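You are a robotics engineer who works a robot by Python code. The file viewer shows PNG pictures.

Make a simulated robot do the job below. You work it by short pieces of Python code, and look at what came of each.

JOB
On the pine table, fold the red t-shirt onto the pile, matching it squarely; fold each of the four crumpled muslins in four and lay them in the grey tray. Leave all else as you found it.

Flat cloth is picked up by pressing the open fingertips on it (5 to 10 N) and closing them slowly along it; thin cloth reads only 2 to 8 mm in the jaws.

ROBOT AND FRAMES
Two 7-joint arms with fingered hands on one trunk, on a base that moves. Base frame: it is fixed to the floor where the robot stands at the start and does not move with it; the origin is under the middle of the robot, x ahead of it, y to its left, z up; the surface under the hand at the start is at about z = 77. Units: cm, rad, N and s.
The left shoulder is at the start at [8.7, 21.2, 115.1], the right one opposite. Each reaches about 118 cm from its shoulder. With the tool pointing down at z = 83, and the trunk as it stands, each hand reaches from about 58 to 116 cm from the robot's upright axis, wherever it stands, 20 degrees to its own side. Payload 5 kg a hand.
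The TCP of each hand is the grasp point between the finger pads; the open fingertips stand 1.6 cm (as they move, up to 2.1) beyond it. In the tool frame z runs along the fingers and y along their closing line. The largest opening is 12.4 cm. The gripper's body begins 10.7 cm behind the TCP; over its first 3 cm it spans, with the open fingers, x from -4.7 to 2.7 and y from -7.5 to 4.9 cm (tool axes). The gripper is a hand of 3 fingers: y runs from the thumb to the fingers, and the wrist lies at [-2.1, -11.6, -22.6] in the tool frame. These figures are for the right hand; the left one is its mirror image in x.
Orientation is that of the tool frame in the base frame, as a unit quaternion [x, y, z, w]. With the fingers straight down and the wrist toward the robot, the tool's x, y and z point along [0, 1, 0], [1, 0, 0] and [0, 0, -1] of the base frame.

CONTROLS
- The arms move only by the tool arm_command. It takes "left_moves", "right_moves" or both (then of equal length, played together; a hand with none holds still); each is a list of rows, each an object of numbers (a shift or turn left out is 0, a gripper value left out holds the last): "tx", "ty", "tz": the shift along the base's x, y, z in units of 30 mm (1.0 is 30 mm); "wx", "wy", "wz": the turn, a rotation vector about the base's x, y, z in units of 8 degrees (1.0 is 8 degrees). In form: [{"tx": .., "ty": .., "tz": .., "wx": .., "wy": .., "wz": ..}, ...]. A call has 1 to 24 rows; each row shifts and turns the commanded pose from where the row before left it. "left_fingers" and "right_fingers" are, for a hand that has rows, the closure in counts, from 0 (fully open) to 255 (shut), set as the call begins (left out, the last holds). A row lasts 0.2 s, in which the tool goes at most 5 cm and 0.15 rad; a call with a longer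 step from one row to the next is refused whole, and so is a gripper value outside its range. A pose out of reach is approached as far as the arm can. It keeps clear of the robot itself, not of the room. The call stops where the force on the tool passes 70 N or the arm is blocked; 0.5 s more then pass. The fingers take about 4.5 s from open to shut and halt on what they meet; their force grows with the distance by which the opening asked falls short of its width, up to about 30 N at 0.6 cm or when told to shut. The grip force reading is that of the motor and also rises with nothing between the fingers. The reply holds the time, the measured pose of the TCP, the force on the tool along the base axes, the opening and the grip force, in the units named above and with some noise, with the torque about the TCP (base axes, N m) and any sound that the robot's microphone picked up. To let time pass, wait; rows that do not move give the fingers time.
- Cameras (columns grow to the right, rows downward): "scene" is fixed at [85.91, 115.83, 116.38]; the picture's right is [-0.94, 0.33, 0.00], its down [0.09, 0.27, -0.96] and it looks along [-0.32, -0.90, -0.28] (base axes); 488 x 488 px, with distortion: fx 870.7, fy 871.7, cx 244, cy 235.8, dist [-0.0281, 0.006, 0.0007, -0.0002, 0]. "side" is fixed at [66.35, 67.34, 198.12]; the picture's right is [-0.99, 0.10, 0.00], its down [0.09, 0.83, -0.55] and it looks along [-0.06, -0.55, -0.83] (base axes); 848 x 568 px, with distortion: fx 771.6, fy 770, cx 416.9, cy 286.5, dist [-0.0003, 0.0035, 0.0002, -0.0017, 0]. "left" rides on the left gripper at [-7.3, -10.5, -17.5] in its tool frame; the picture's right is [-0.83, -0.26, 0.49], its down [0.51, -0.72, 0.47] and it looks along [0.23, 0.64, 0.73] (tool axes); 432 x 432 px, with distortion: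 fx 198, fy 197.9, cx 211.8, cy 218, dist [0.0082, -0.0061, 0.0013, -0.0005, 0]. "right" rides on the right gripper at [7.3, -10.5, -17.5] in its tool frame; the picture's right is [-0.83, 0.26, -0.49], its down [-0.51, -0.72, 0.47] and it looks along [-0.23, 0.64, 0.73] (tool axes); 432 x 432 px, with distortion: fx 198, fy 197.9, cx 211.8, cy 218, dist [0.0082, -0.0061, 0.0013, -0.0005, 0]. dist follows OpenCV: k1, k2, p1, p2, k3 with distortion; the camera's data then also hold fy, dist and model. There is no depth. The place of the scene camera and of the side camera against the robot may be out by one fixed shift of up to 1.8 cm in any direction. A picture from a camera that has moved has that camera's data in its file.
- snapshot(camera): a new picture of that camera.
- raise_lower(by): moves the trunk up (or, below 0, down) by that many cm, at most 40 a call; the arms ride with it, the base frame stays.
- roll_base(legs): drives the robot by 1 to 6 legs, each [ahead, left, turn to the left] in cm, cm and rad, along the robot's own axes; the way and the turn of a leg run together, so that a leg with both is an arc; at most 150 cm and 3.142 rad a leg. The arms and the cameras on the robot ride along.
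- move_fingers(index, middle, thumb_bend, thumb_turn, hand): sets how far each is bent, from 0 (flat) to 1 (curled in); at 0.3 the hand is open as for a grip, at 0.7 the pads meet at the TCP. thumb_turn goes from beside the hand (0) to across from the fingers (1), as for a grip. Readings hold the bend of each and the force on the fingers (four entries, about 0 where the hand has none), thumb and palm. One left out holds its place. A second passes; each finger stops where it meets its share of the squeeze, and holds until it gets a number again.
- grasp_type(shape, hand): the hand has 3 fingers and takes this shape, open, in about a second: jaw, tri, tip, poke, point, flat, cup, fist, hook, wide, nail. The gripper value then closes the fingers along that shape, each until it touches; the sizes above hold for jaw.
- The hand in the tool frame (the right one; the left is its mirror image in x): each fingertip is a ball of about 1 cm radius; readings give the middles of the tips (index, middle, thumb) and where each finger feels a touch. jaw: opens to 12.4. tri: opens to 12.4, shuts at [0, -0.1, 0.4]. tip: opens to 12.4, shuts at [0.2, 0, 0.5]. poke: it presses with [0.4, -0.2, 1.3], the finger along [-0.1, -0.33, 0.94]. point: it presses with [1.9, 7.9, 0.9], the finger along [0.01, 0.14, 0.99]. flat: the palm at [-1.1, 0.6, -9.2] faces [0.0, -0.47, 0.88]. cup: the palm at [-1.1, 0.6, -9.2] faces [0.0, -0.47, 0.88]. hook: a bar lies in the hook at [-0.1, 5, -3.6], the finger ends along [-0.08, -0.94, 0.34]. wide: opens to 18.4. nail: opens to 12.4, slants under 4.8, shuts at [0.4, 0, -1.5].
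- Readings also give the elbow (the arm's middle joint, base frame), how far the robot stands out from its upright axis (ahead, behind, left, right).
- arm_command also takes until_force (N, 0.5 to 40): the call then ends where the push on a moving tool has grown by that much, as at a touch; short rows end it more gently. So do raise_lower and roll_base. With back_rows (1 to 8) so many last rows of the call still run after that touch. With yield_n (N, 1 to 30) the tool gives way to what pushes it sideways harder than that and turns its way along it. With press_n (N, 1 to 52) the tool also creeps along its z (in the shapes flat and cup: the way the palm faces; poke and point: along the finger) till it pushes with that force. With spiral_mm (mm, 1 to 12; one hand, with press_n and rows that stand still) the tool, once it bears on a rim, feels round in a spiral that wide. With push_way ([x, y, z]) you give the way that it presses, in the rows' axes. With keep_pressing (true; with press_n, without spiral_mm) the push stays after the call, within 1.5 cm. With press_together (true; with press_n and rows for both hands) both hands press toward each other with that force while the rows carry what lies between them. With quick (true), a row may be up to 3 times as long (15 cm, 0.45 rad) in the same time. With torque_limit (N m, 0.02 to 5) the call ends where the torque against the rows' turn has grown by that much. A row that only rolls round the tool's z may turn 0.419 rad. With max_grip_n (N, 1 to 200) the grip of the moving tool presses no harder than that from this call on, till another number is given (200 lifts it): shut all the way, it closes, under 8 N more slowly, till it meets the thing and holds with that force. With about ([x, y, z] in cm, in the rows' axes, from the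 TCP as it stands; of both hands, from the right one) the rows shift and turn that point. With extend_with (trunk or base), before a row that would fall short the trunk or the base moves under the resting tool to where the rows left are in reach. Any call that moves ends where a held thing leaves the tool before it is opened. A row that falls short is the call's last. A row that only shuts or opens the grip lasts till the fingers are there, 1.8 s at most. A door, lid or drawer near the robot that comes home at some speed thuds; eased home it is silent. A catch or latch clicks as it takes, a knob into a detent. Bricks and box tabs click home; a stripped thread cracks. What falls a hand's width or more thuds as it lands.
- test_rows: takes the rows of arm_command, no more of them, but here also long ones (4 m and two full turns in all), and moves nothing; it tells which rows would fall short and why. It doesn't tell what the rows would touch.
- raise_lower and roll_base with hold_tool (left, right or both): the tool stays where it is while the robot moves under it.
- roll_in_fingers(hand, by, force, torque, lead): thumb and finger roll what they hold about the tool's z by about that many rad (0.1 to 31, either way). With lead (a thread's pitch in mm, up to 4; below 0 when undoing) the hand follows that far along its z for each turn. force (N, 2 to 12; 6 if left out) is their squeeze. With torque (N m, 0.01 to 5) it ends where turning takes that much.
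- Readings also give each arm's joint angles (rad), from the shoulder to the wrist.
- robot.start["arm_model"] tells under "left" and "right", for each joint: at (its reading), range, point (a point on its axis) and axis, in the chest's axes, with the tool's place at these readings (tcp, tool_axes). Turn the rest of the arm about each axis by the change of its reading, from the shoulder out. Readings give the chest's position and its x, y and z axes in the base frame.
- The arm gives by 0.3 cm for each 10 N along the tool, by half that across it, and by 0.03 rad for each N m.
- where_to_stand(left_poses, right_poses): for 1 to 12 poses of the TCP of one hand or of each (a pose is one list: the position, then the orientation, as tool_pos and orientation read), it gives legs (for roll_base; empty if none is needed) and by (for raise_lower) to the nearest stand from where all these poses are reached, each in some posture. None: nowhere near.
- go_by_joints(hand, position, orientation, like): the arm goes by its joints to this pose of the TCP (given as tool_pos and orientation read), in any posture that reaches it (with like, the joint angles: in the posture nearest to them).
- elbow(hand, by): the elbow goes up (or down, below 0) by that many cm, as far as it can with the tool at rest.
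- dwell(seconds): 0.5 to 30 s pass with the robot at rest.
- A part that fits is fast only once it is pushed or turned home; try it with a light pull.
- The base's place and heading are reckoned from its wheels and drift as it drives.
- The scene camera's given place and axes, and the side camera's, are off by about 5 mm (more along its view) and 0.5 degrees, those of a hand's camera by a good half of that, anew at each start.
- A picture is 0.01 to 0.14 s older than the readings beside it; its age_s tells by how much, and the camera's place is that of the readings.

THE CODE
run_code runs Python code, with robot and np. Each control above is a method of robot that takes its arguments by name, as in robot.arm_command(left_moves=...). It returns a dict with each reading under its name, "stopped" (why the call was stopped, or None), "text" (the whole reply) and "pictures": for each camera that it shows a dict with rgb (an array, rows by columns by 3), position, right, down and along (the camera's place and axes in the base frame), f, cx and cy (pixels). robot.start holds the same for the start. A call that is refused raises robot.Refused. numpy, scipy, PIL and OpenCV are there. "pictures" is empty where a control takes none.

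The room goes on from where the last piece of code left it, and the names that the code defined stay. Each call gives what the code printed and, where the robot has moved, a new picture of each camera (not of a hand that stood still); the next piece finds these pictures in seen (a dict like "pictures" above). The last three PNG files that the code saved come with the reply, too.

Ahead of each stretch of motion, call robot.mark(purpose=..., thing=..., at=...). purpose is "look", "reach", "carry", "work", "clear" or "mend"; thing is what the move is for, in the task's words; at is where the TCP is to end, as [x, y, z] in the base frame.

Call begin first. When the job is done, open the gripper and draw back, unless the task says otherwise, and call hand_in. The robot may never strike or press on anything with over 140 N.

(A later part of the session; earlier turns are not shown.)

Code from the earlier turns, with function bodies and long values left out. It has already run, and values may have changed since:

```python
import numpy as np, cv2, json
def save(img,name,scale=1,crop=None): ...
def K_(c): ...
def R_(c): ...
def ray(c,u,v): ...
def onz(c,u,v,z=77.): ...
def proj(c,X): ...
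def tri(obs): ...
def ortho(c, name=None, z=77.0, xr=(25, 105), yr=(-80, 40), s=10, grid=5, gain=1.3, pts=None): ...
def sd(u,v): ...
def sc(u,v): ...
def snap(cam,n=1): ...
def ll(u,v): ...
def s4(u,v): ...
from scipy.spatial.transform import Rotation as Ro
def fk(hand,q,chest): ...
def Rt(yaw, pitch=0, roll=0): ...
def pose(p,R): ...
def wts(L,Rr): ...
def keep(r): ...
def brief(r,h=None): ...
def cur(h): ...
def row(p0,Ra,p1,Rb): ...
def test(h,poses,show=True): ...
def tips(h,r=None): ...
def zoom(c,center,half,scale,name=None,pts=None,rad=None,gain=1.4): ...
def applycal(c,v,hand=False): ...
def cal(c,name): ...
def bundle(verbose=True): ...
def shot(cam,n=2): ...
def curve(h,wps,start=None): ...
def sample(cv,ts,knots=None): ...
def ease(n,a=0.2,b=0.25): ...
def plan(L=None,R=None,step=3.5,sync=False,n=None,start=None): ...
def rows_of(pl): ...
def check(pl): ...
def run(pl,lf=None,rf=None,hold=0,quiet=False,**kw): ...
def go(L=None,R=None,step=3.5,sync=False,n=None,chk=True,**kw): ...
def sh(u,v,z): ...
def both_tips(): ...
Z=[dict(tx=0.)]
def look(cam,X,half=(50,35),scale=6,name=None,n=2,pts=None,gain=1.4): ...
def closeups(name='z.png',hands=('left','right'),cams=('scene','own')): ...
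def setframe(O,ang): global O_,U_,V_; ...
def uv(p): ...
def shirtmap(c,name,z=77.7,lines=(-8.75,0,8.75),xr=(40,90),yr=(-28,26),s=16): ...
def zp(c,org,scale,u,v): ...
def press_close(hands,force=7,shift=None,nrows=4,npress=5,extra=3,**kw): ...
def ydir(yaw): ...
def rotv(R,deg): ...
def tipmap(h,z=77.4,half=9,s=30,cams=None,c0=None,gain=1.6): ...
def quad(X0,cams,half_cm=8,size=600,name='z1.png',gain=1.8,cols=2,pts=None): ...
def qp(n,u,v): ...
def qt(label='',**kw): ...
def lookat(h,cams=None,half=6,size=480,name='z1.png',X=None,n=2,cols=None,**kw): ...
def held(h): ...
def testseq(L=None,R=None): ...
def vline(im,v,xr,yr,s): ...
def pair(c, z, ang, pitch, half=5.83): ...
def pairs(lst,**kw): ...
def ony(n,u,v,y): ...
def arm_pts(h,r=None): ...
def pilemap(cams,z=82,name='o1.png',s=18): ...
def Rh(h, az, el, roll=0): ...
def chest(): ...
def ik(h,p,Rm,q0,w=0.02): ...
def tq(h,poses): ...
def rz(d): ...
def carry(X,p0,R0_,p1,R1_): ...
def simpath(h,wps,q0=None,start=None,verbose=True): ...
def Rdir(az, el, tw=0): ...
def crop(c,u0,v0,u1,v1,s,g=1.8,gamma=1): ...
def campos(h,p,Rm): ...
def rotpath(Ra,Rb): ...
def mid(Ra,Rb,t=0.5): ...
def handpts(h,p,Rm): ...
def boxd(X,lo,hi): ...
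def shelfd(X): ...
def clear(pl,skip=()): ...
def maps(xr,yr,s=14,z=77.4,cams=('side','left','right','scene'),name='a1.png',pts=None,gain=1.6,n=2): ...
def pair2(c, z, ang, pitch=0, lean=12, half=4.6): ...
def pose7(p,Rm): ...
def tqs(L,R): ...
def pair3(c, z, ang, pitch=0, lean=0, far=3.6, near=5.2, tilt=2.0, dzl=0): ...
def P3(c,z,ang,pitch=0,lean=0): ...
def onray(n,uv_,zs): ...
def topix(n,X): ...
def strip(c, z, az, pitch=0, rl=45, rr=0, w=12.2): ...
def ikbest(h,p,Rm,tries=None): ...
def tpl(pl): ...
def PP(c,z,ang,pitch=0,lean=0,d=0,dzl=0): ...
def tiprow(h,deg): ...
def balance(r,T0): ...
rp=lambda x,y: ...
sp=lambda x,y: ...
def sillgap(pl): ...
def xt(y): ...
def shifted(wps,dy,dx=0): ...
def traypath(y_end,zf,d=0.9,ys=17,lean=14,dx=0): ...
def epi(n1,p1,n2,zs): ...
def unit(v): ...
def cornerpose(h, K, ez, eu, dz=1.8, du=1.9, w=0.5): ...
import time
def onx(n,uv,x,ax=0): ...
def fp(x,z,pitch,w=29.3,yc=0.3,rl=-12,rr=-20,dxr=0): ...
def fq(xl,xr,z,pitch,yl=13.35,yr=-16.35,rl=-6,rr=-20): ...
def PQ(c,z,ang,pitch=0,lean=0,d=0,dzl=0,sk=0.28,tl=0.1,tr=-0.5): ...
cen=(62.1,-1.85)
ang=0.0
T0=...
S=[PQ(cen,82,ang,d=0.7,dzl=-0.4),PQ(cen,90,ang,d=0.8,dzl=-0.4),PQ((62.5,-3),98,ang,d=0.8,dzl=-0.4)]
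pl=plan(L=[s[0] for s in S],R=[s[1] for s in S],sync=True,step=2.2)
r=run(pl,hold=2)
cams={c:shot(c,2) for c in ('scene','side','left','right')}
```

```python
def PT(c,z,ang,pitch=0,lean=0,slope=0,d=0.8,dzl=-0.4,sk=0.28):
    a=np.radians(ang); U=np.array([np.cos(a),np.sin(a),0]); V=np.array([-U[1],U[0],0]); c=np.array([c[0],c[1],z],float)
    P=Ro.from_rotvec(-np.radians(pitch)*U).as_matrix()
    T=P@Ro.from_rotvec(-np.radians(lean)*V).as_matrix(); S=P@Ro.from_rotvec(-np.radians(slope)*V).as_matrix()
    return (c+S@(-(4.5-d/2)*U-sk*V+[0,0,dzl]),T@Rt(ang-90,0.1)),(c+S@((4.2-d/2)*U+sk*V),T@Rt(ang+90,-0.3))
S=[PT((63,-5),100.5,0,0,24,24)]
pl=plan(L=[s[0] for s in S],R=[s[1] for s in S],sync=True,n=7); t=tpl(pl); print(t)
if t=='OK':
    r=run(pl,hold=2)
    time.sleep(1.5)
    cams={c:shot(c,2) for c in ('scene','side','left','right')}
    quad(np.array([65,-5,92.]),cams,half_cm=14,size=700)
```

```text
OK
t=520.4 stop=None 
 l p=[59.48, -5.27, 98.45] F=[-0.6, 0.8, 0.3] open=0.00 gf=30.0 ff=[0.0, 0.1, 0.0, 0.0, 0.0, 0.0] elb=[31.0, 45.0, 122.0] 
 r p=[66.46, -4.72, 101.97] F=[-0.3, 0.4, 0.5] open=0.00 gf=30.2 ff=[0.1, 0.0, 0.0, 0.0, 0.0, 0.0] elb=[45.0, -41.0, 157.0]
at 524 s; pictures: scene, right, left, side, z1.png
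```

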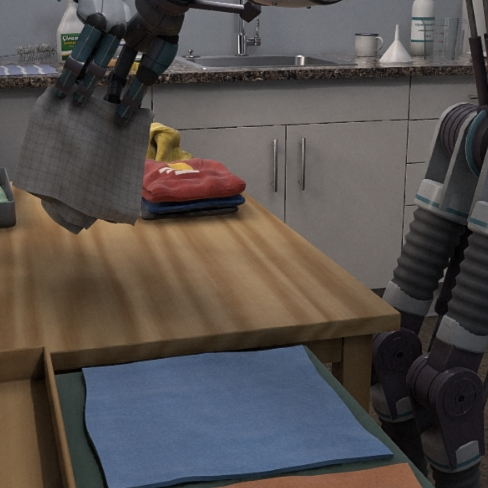

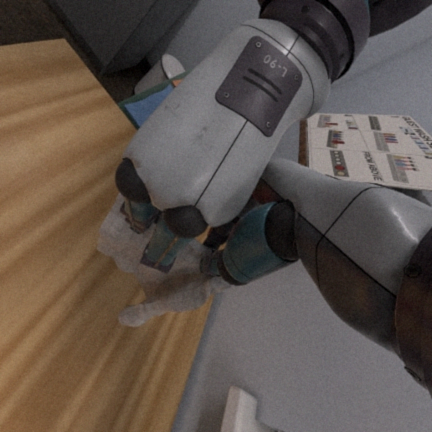

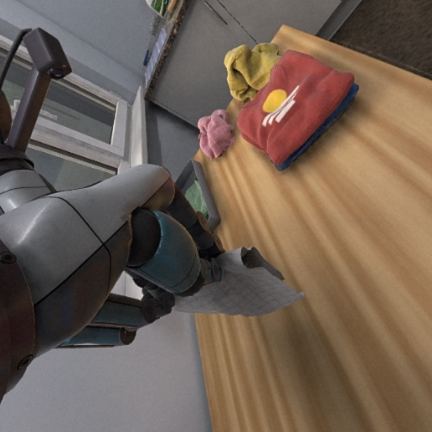

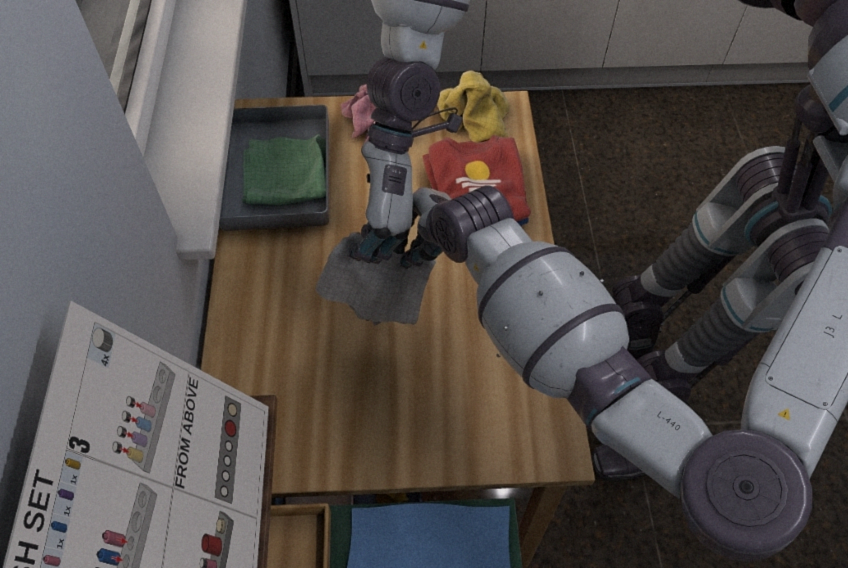

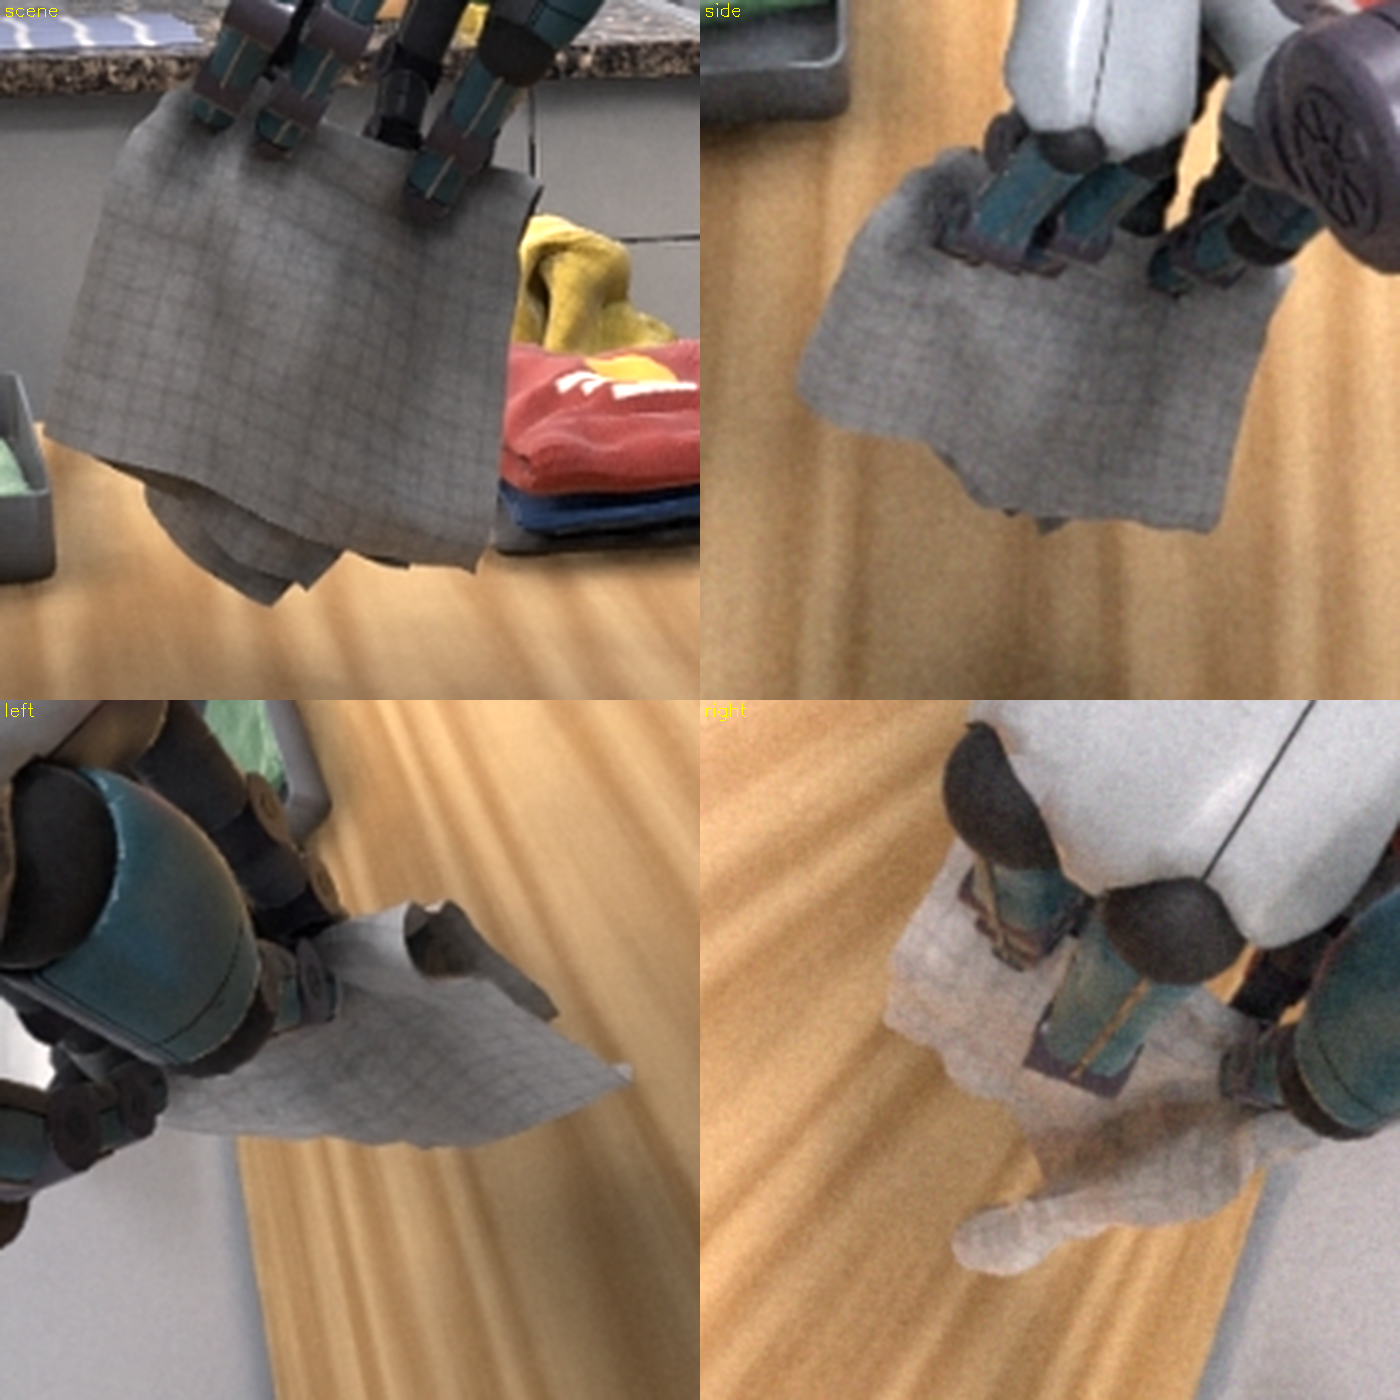

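```python
S=[PT((62,-5),108,0,0,8,8),PT((61,-4),117,0,0,-10,-10)]
pl=plan(L=[s[0] for s in S],R=[s[1] for s in S],sync=True); print(tpl(pl))
pR=S[-1][1][0]
WL2=[([57,0,119],Rt(-60,0,-25)),([58,2,120],Rh('left',-95,-35))]
WR2=[(pR+[3,-9,4],Rt(75,0,0)),([64,-24,112],Rt(25,0,30))]
WL3=[([58,2,120],Rh('left',-95,-35))]; WR3=[([60,-28,106],Rh('right',98,-25))]
print(tqs([s[0] for s in S]+WL2+WL3,[s[1] for s in S]+WR2+WR3))
```

```text
OK
OK
at 527 s; pictures: scene, side
```

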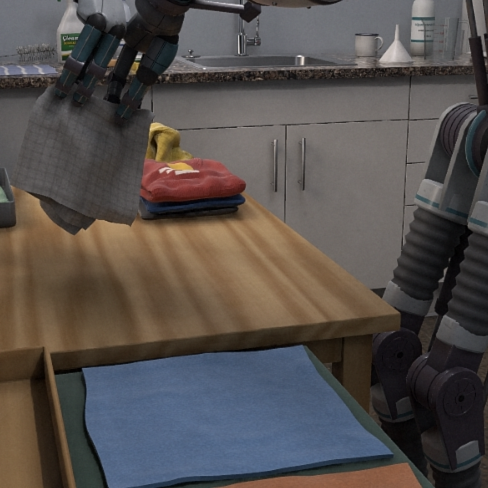

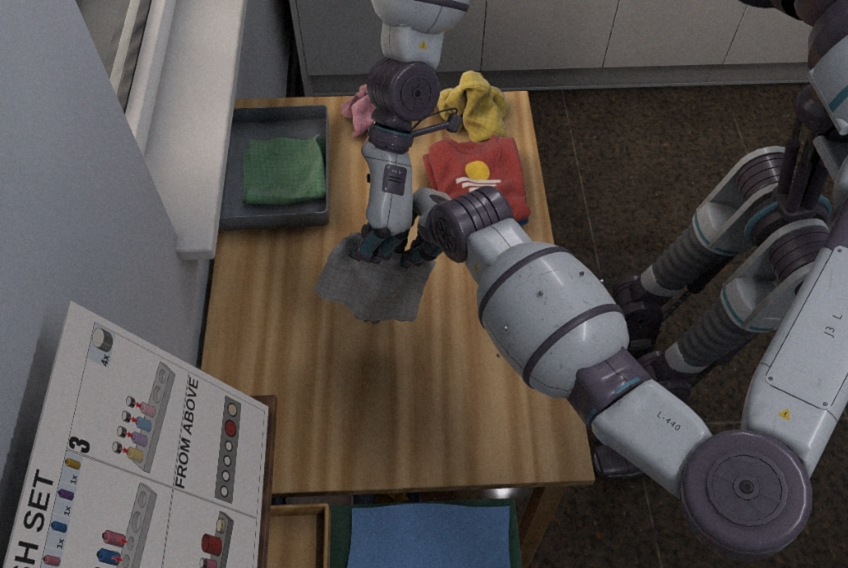

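```python
robot.mark(purpose='mend',thing='white muslin',at=[58,2,120])
r=run(pl)
r=keep(robot.arm_command(right_moves=Z*2,right_fingers=165)); brief(r)
WL=WL2[:1]+[([57.6,1.3,119.6],Rt(-30,0,-42))]+WL3
pl=plan(L=WL,R=WR2+WR3,sync=True); t=tpl(pl); print(t)
if t=='OK': r=run(pl,hold=3)
time.sleep(2)
cams={c:shot(c,2) for c in ('scene','side','left','right')}
quad(np.array([58,-3,105.]),cams,half_cm=20,size=800)
```

```text
t=529.2 stop=None 
 l p=[56.85, -4.24, 117.28] F=[-0.1, 0.6, -0.2] open=0.00 gf=29.6 ff=[0.0, 0.0, 0.1, 0.0, 0.0, 0.1] elb=[37.0, 42.0, 130.0] 
 r p=[64.76, -3.63, 116.29] F=[-1.4, 0.5, 0.1] open=0.00 gf=29.7 ff=[0.1, 0.0, 0.0, 0.1, 0.0, 0.0] elb=[44.0, -45.0, 157.0]
t=531.3 stop=None 
 l p=[56.85, -4.24, 117.28] F=[-0.3, 0.6, -0.2] open=0.00 gf=30.3 ff=[0.1, 0.1, 0.0, 0.1, 0.1, 0.0] elb=[37.0, 42.0, 130.0] 
 r p=[64.77, -3.67, 116.37] F=[-1.0, 0.6, 0.3] open=4.26 gf=0.0 ff=[0.0, 0.0, 0.1, 0.0, 0.1, 0.0] elb=[44.0, -45.0, 157.0]
OK
t=536.1 stop=None 
 l p=[58.02, 1.95, 120.0] F=[-0.2, 1.0, 0.0] open=0.00 gf=30.2 ff=[0.0, 0.0, 0.0, 0.0, 0.1, 0.1] elb=[18.0, 55.0, 132.0] 
 r p=[60.0, -28.05, 105.99] F=[0.0, -0.8, 1.0] open=4.26 gf=0.1 ff=[0.0, 0.0, 0.0, 0.0, 0.1, 0.0] elb=[21.0, -77.0, 132.0]
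at 538 s; pictures: scene, right, left, side, z1.png
```

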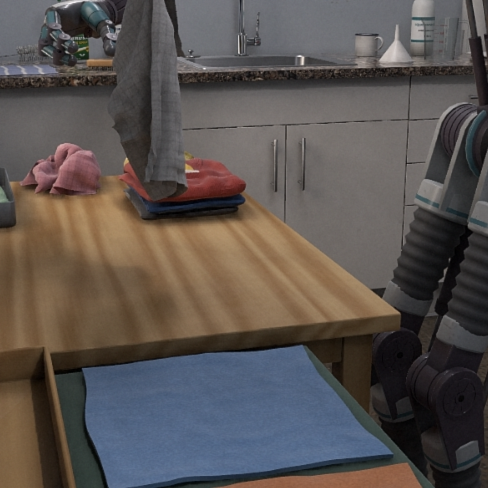

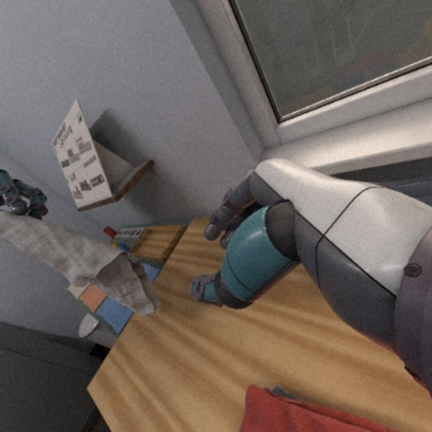

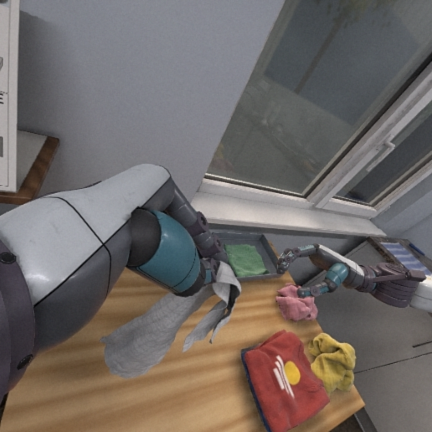

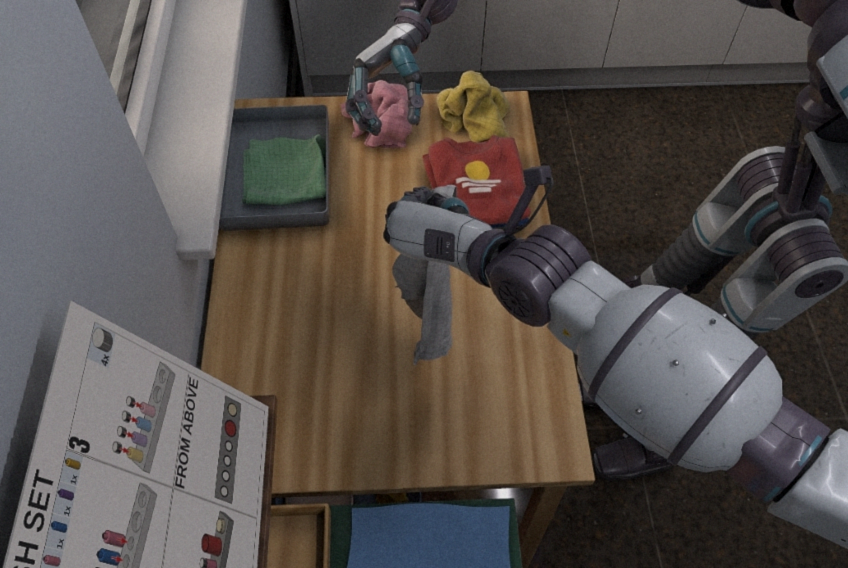

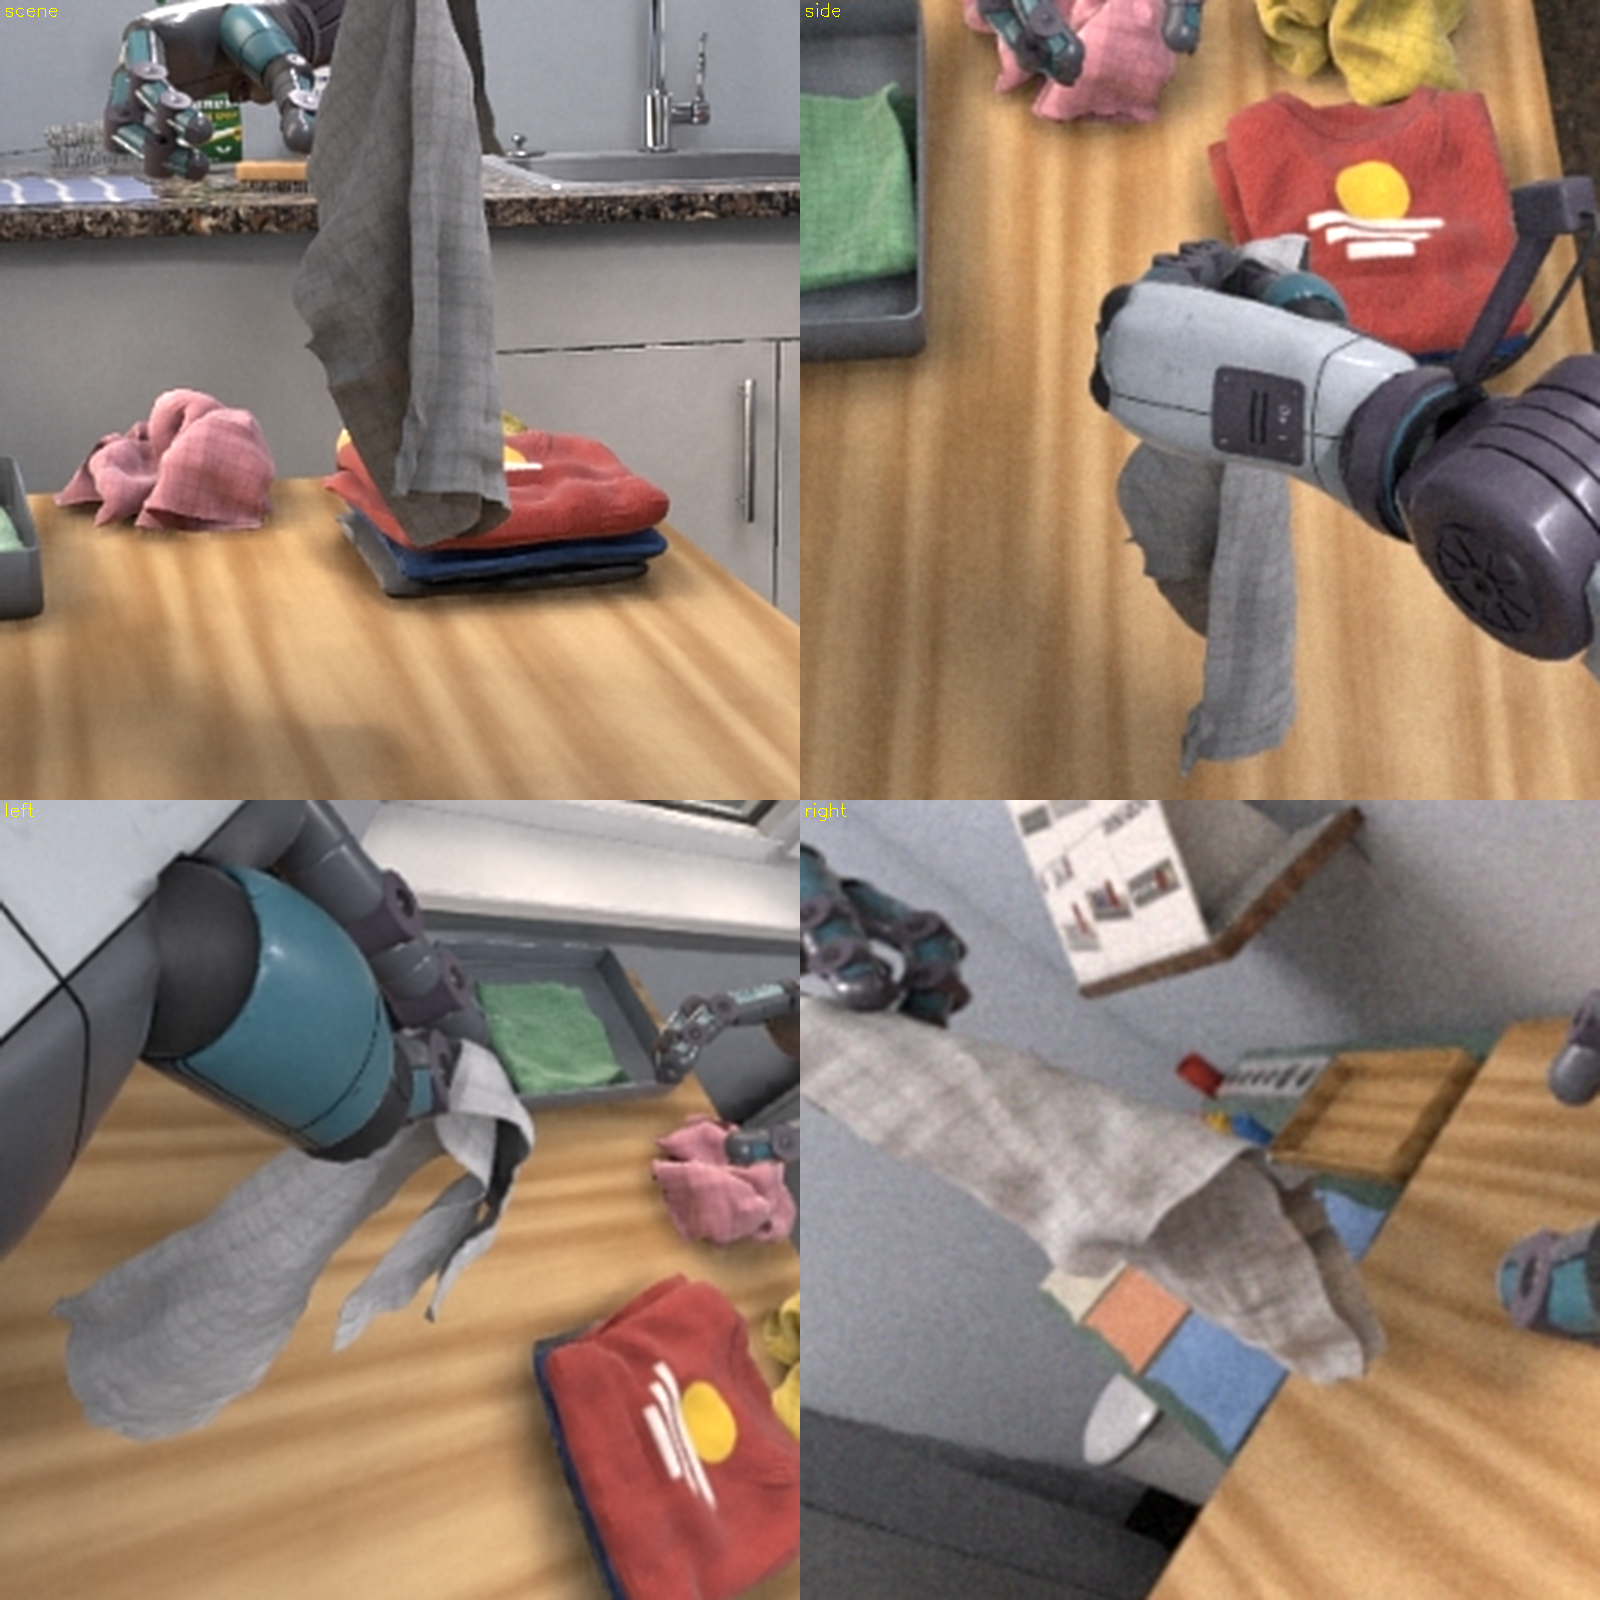

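```python
cams={c:shot(c,4) for c in ('scene','side','left','right')}
quad(np.array([56,-2,107.]),cams,half_cm=11,size=850,gain=2.2)
```

```text
at 538 s; pictures: z1.png
```

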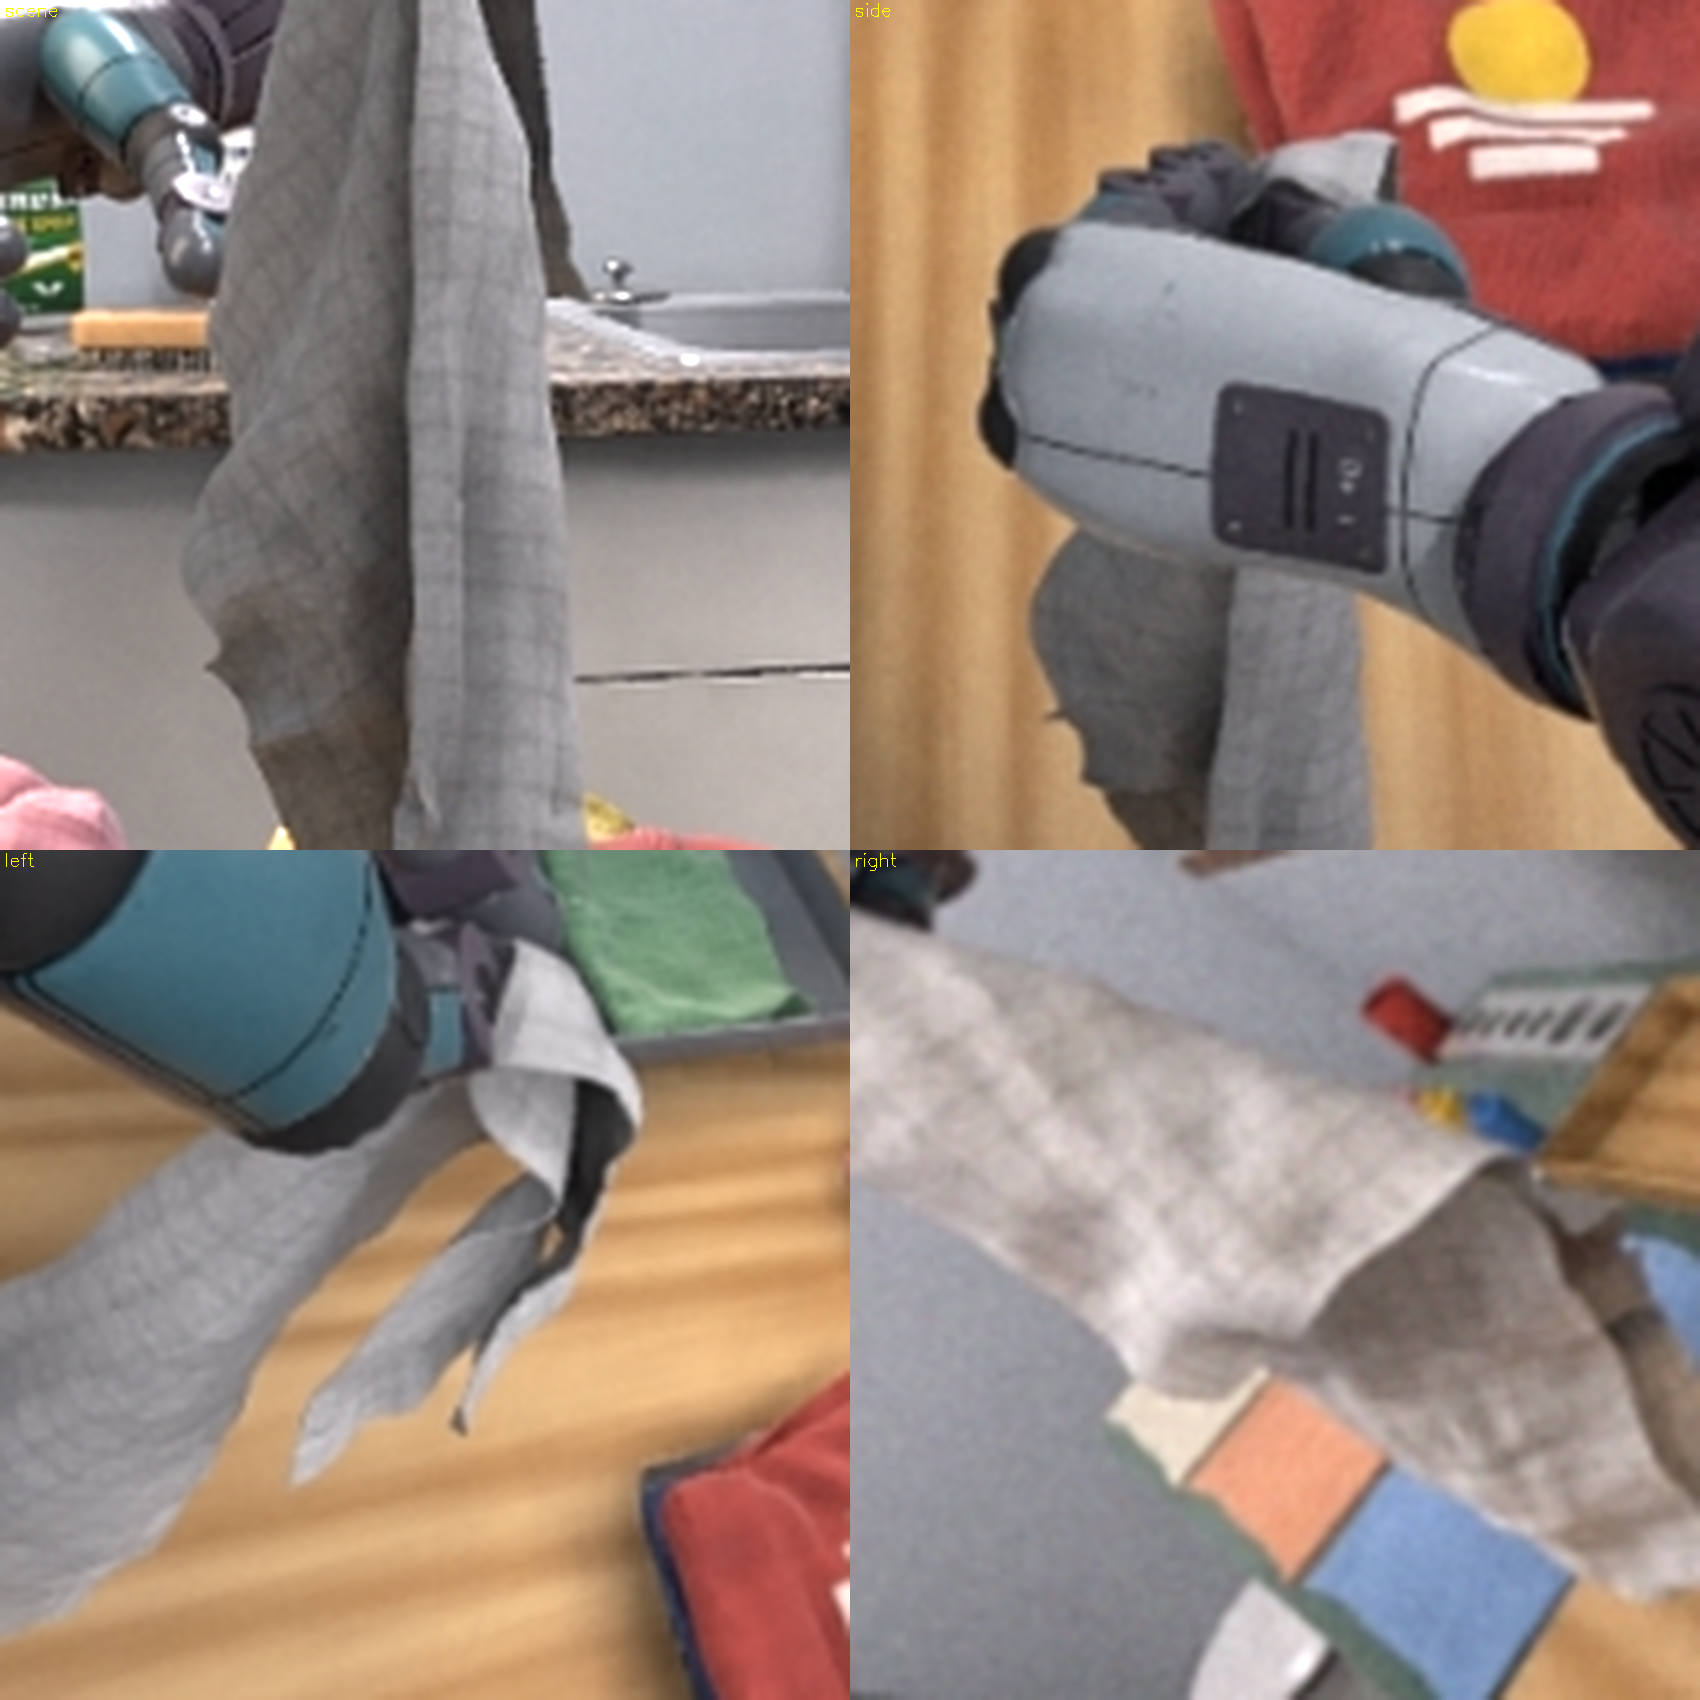

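```python
G=cur('left')[0]
for p in [(465,1435),(295,1485)]:
    X=qt('c',scene=(588,300),left=p); print(np.linalg.norm(X-G),topix('right',X))
    print(epi('left',p,'scene',[103,105,107,109,111])); print(epi('left',p,'right',[103,105,107,109,111]))
X=qt('tip',scene=(205,667),side=(1044,716)); print(np.linalg.norm(X-G),topix('right',X))
X=qt('tip2',scene=(250,745),side=(1082,780)); print(np.linalg.norm(X-G),topix('right',X))
X=qt('top',side=(1397,137),left=(640,1100)); print(np.linalg.norm(X-G),topix('right',X))
print(epi('right',(1305,1330),'scene',[99,101,103,105]),epi('right',(1305,1330),'left',[99,101,103,105]))
print(epi('right',(1490,1160),'scene',[97,99,101,103,105]))
print(epi('right',(1135,1375),'scene',[103,105,107]),epi('right',(1135,1375),'left',[103,105,107]))
```

```text
c [ 52.2   -1.71 106.47] [0.4 0.4]
15.17659052620186 [1184. 1434.]
[([53.1, -3.7, 103.0], [524.0, 425.0]), ([52.8, -2.6, 105.0], [543.0, 351.0]), ([52.5, -1.6, 107.0], [563.0, 276.0]), ([52.2, -0.6, 109.0], [584.0, 200.0]), ([51.9, 0.5, 111.0], [605.0, 121.0])]
[([53.1, -3.7, 103.0], [1359.0, 1476.0]), ([52.8, -2.6, 105.0], [1267.0, 1444.0]), ([52.5, -1.6, 107.0], [1172.0, 1411.0]), ([52.2, -0.6, 109.0], [1074.0, 1377.0]), ([51.9, 0.5, 111.0], [973.0, 1342.0])]
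c [ 52.85   2.51 106.64] [0.16 0.16]
14.336390759183429 [1146. 1387.]
[([53.2, 1.2, 103.0], [568.0, 444.0]), ([52.9, 2.0, 105.0], [586.0, 367.0]), ([52.6, 2.7, 107.0], [604.0, 289.0]), ([52.4, 3.4, 109.0], [623.0, 208.0]), ([52.1, 4.2, 111.0], [642.0, 127.0])]
[([53.2, 1.2, 103.0], [1292.0, 1444.0]), ([52.9, 2.0, 105.0], [1210.0, 1416.0]), ([52.6, 2.7, 107.0], [1125.0, 1387.0]), ([52.4, 3.4, 109.0], [1037.0, 1356.0]), ([52.1, 4.2, 111.0], [945.0, 1325.0])]
tip [62.45 -0.22 97.48] [0.04 0.04]
23.0539410947456 [1655. 1257.]
tip2 [61.55  0.72 95.58] [0.05 0.05]
24.70445708774026 [1666. 1310.]
top [ 53.97   1.33 121.87] [0.13 0.13]
4.503753989729018 [535. 983.]
[([57.4, 17.2, 99.0], [586.0, 705.0]), ([56.8, 11.5, 101.0], [542.0, 581.0]), ([56.2, 5.8, 103.0], [502.0, 467.0]), ([55.6, 0.1, 105.0], [466.0, 364.0])] [([57.4, 17.2, 99.0], [-477.0, 1547.0]), ([56.8, 11.5, 101.0], [-180.0, 1474.0]), ([56.2, 5.8, 103.0], [90.0, 1406.0]), ([55.6, 0.1, 105.0], [336.0, 1345.0])]
[([66.5, 17.7, 97.0], [192.0, 821.0]), ([65.1, 12.4, 99.0], [202.0, 690.0]), ([63.8, 7.2, 101.0], [211.0, 569.0]), ([62.4, 2.0, 103.0], [219.0, 459.0]), ([61.1, -3.3, 105.0], [226.0, 358.0])]
[([53.5, 16.6, 103.0], [742.0, 515.0]), ([53.3, 9.6, 105.0], [663.0, 396.0]), ([53.0, 2.6, 107.0], [591.0, 289.0])] [([53.5, 16.6, 103.0], [-481.0, 1724.0]), ([53.3, 9.6, 105.0], [-59.0, 1586.0]), ([53.0, 2.6, 107.0], [295.0, 1468.0])]
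at 538 s; pictures: none, as the robot has not moved
```

```python
Ko=np.array([52.5,-1.6,107.]); Rl=cur('left')[1]
for th in (60,75,90,105):
  for Gn in ([62,0,120],[68,-4,120]):
    Gn=np.array(Gn,float)
    WL=[((G+Gn)/2,rz(th/2)@Rl),(Gn,rz(th)@Rl)]
    Kn=Gn+rz(th)@(Ko-G); az=th-15+10
    Rm=Rh('right',az,-15); P=Kn+1.8*Rm[:,2]+[0,0,1.9]
    print(th,Gn,Kn.round(1),'L:',tq('left',WL)[:75],'| R:',tq('right',[(P-8*Rm[:,2],Rm),(P,Rm)])[:75])
```

```text
60 [ 62.   0. 120.] [ 62.3  -6.6 107. ] L: OK | R: OK
60 [ 68.  -4. 120.] [ 68.3 -10.6 107. ] L: OK | R: OK
75 [ 62.   0. 120.] [ 64.   -6.3 107. ] L: OK | R: OK
75 [ 68.  -4. 120.] [ 70.  -10.3 107. ] L: OK | R: OK
90 [ 62.   0. 120.] [ 65.6  -5.5 107. ] L: OK | R: OK
90 [ 68.  -4. 120.] [ 71.6  -9.5 107. ] L: OK | R: OK
105 [ 62.   0. 120.] [ 66.9  -4.4 107. ] L: OK | R: OK
105 [ 68.  -4. 120.] [ 72.9  -8.4 107. ] L: OK | R: OK
at 538 s; pictures: scene, side
```

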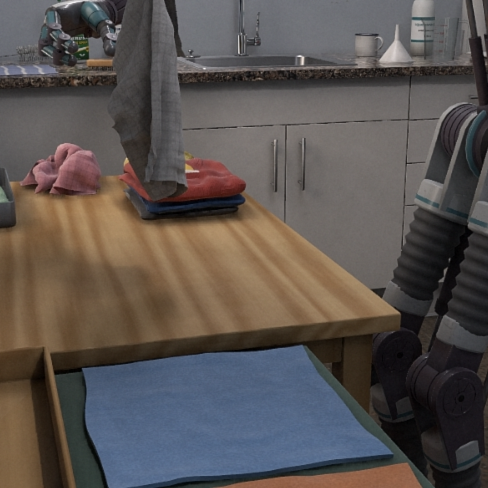

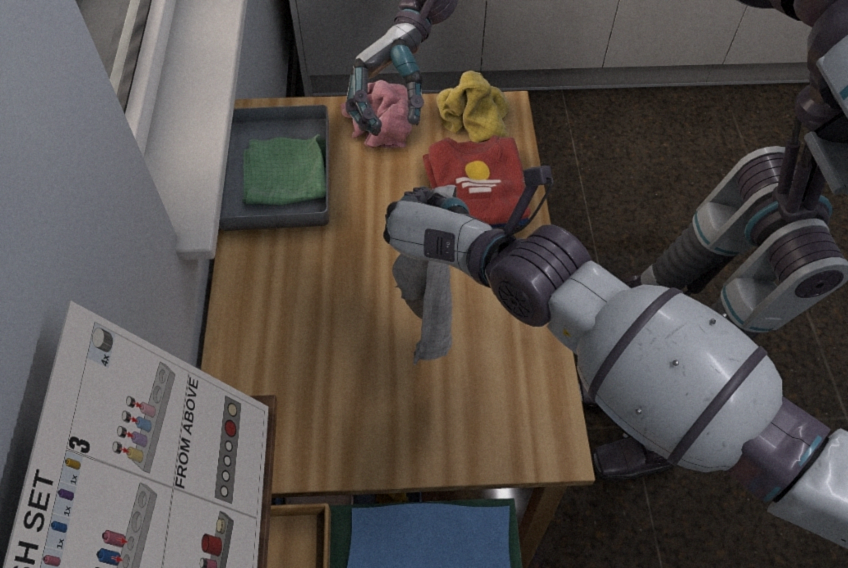

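```python
th=95; Gn=np.array([60,2,119.])
Kn=Gn+rz(th)@(Ko-G); print(Kn)
WL=[((G+Gn)/2,rz(th/2)@Rl),(Gn,rz(th)@Rl)]
WR=[([62,-21,107],Rh('right',94,-18)),([63.5,-13.5,108],Rh('right',90,-12))]
pl=plan(L=WL,R=WR,sync=True,n=16); t=tpl(pl); print(t); clear(pl)
robot.mark(purpose='mend',thing='white muslin corner',at=[64,-1.5,108])
if t=='OK': r=run(pl,hold=3,rf=185)
time.sleep(2.5)
cams={c:shot(c,3) for c in ('scene','side','left','right')}
quad(Kn,cams,half_cm=10,size=800,pts=np.array([Kn]),gain=2.2)
```

```text
[ 64.01759088  -3.18959185 106.        ]
left hand would fall short: row 9 (row 9: joint 4 at its end (1 is at the shoulder); short by 0.2 cm and 0.07 rad; another posture of the arm reaches the last pose; with 
left {}
right {}
at 538 s; pictures: scene, side, z1.png
```

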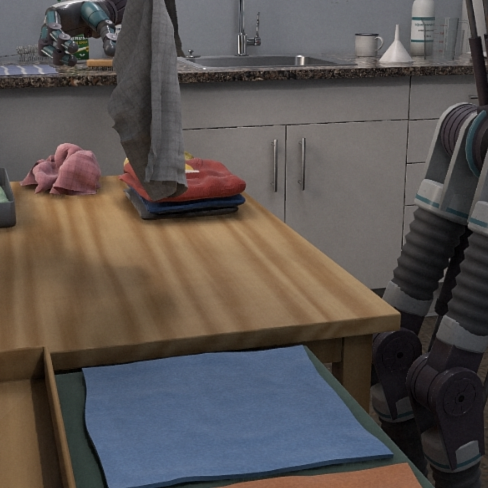

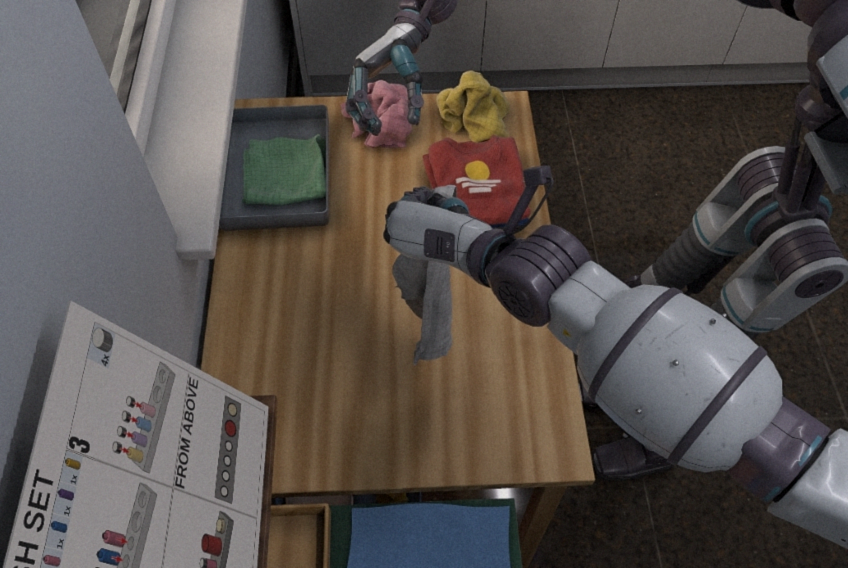

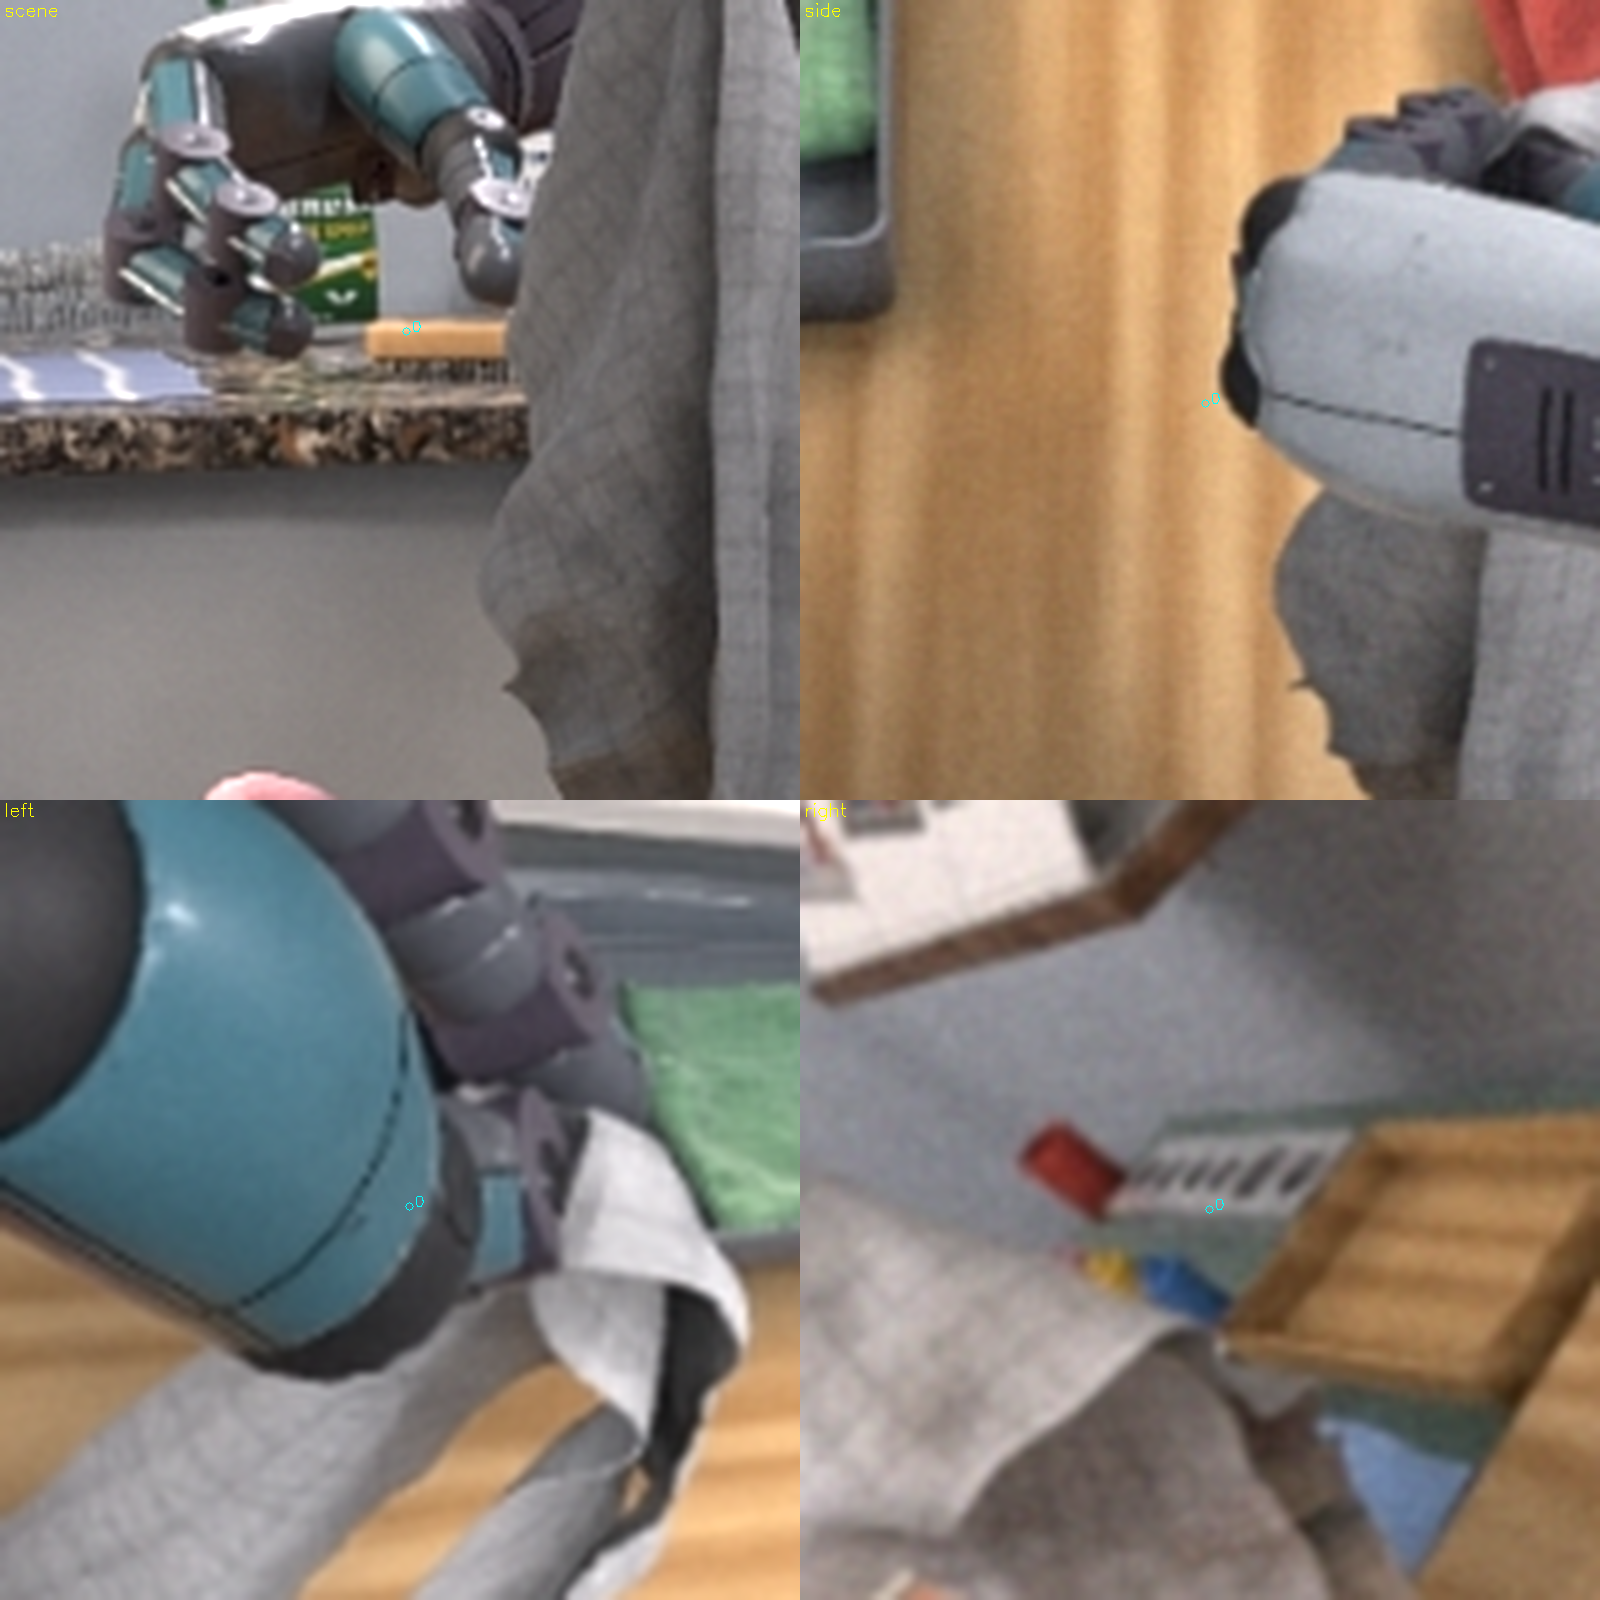

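```python
th=92; Gn=np.array([65,0,119.])
Kn=Gn+rz(th)@(Ko-G); print(Kn)
WL=[(np.array([64.5,1,119.5]),rz(th/2)@Rl),(Gn,rz(th)@Rl)]
WR=[([65,-22,107],Rh('right',94,-18)),([68,-15.5,108],Rh('right',89,-12))]
pl=plan(L=WL,R=WR,sync=True,n=16); t=tpl(pl); print(t); clear(pl)
if t=='OK':
    r=run(pl,hold=3,rf=185)
    time.sleep(2.5)
    cams={c:shot(c,3) for c in ('scene','side','left','right')}
    quad(Kn,cams,half_cm=10,size=800,pts=np.array([Kn]),gain=2.2)
```

```text
[ 68.74048266  -5.39274415 106.        ]
OK
left {}
right {}
t=545.0 stop=None 
 l p=[64.95, -0.03, 119.0] F=[-0.4, 0.8, 0.0] open=0.00 gf=30.5 ff=[0.0, 0.0, 0.0, 0.0, 0.1, 0.0] elb=[28.0, 11.0, 95.0] 
 r p=[67.96, -15.5, 108.01] F=[-0.3, -1.2, 1.2] open=3.50 gf=0.1 ff=[0.0, 0.0, 0.1, 0.0, 0.0, 0.0] elb=[27.0, -70.0, 119.0]
at 547 s; pictures: scene, right, left, side, z1.png
```

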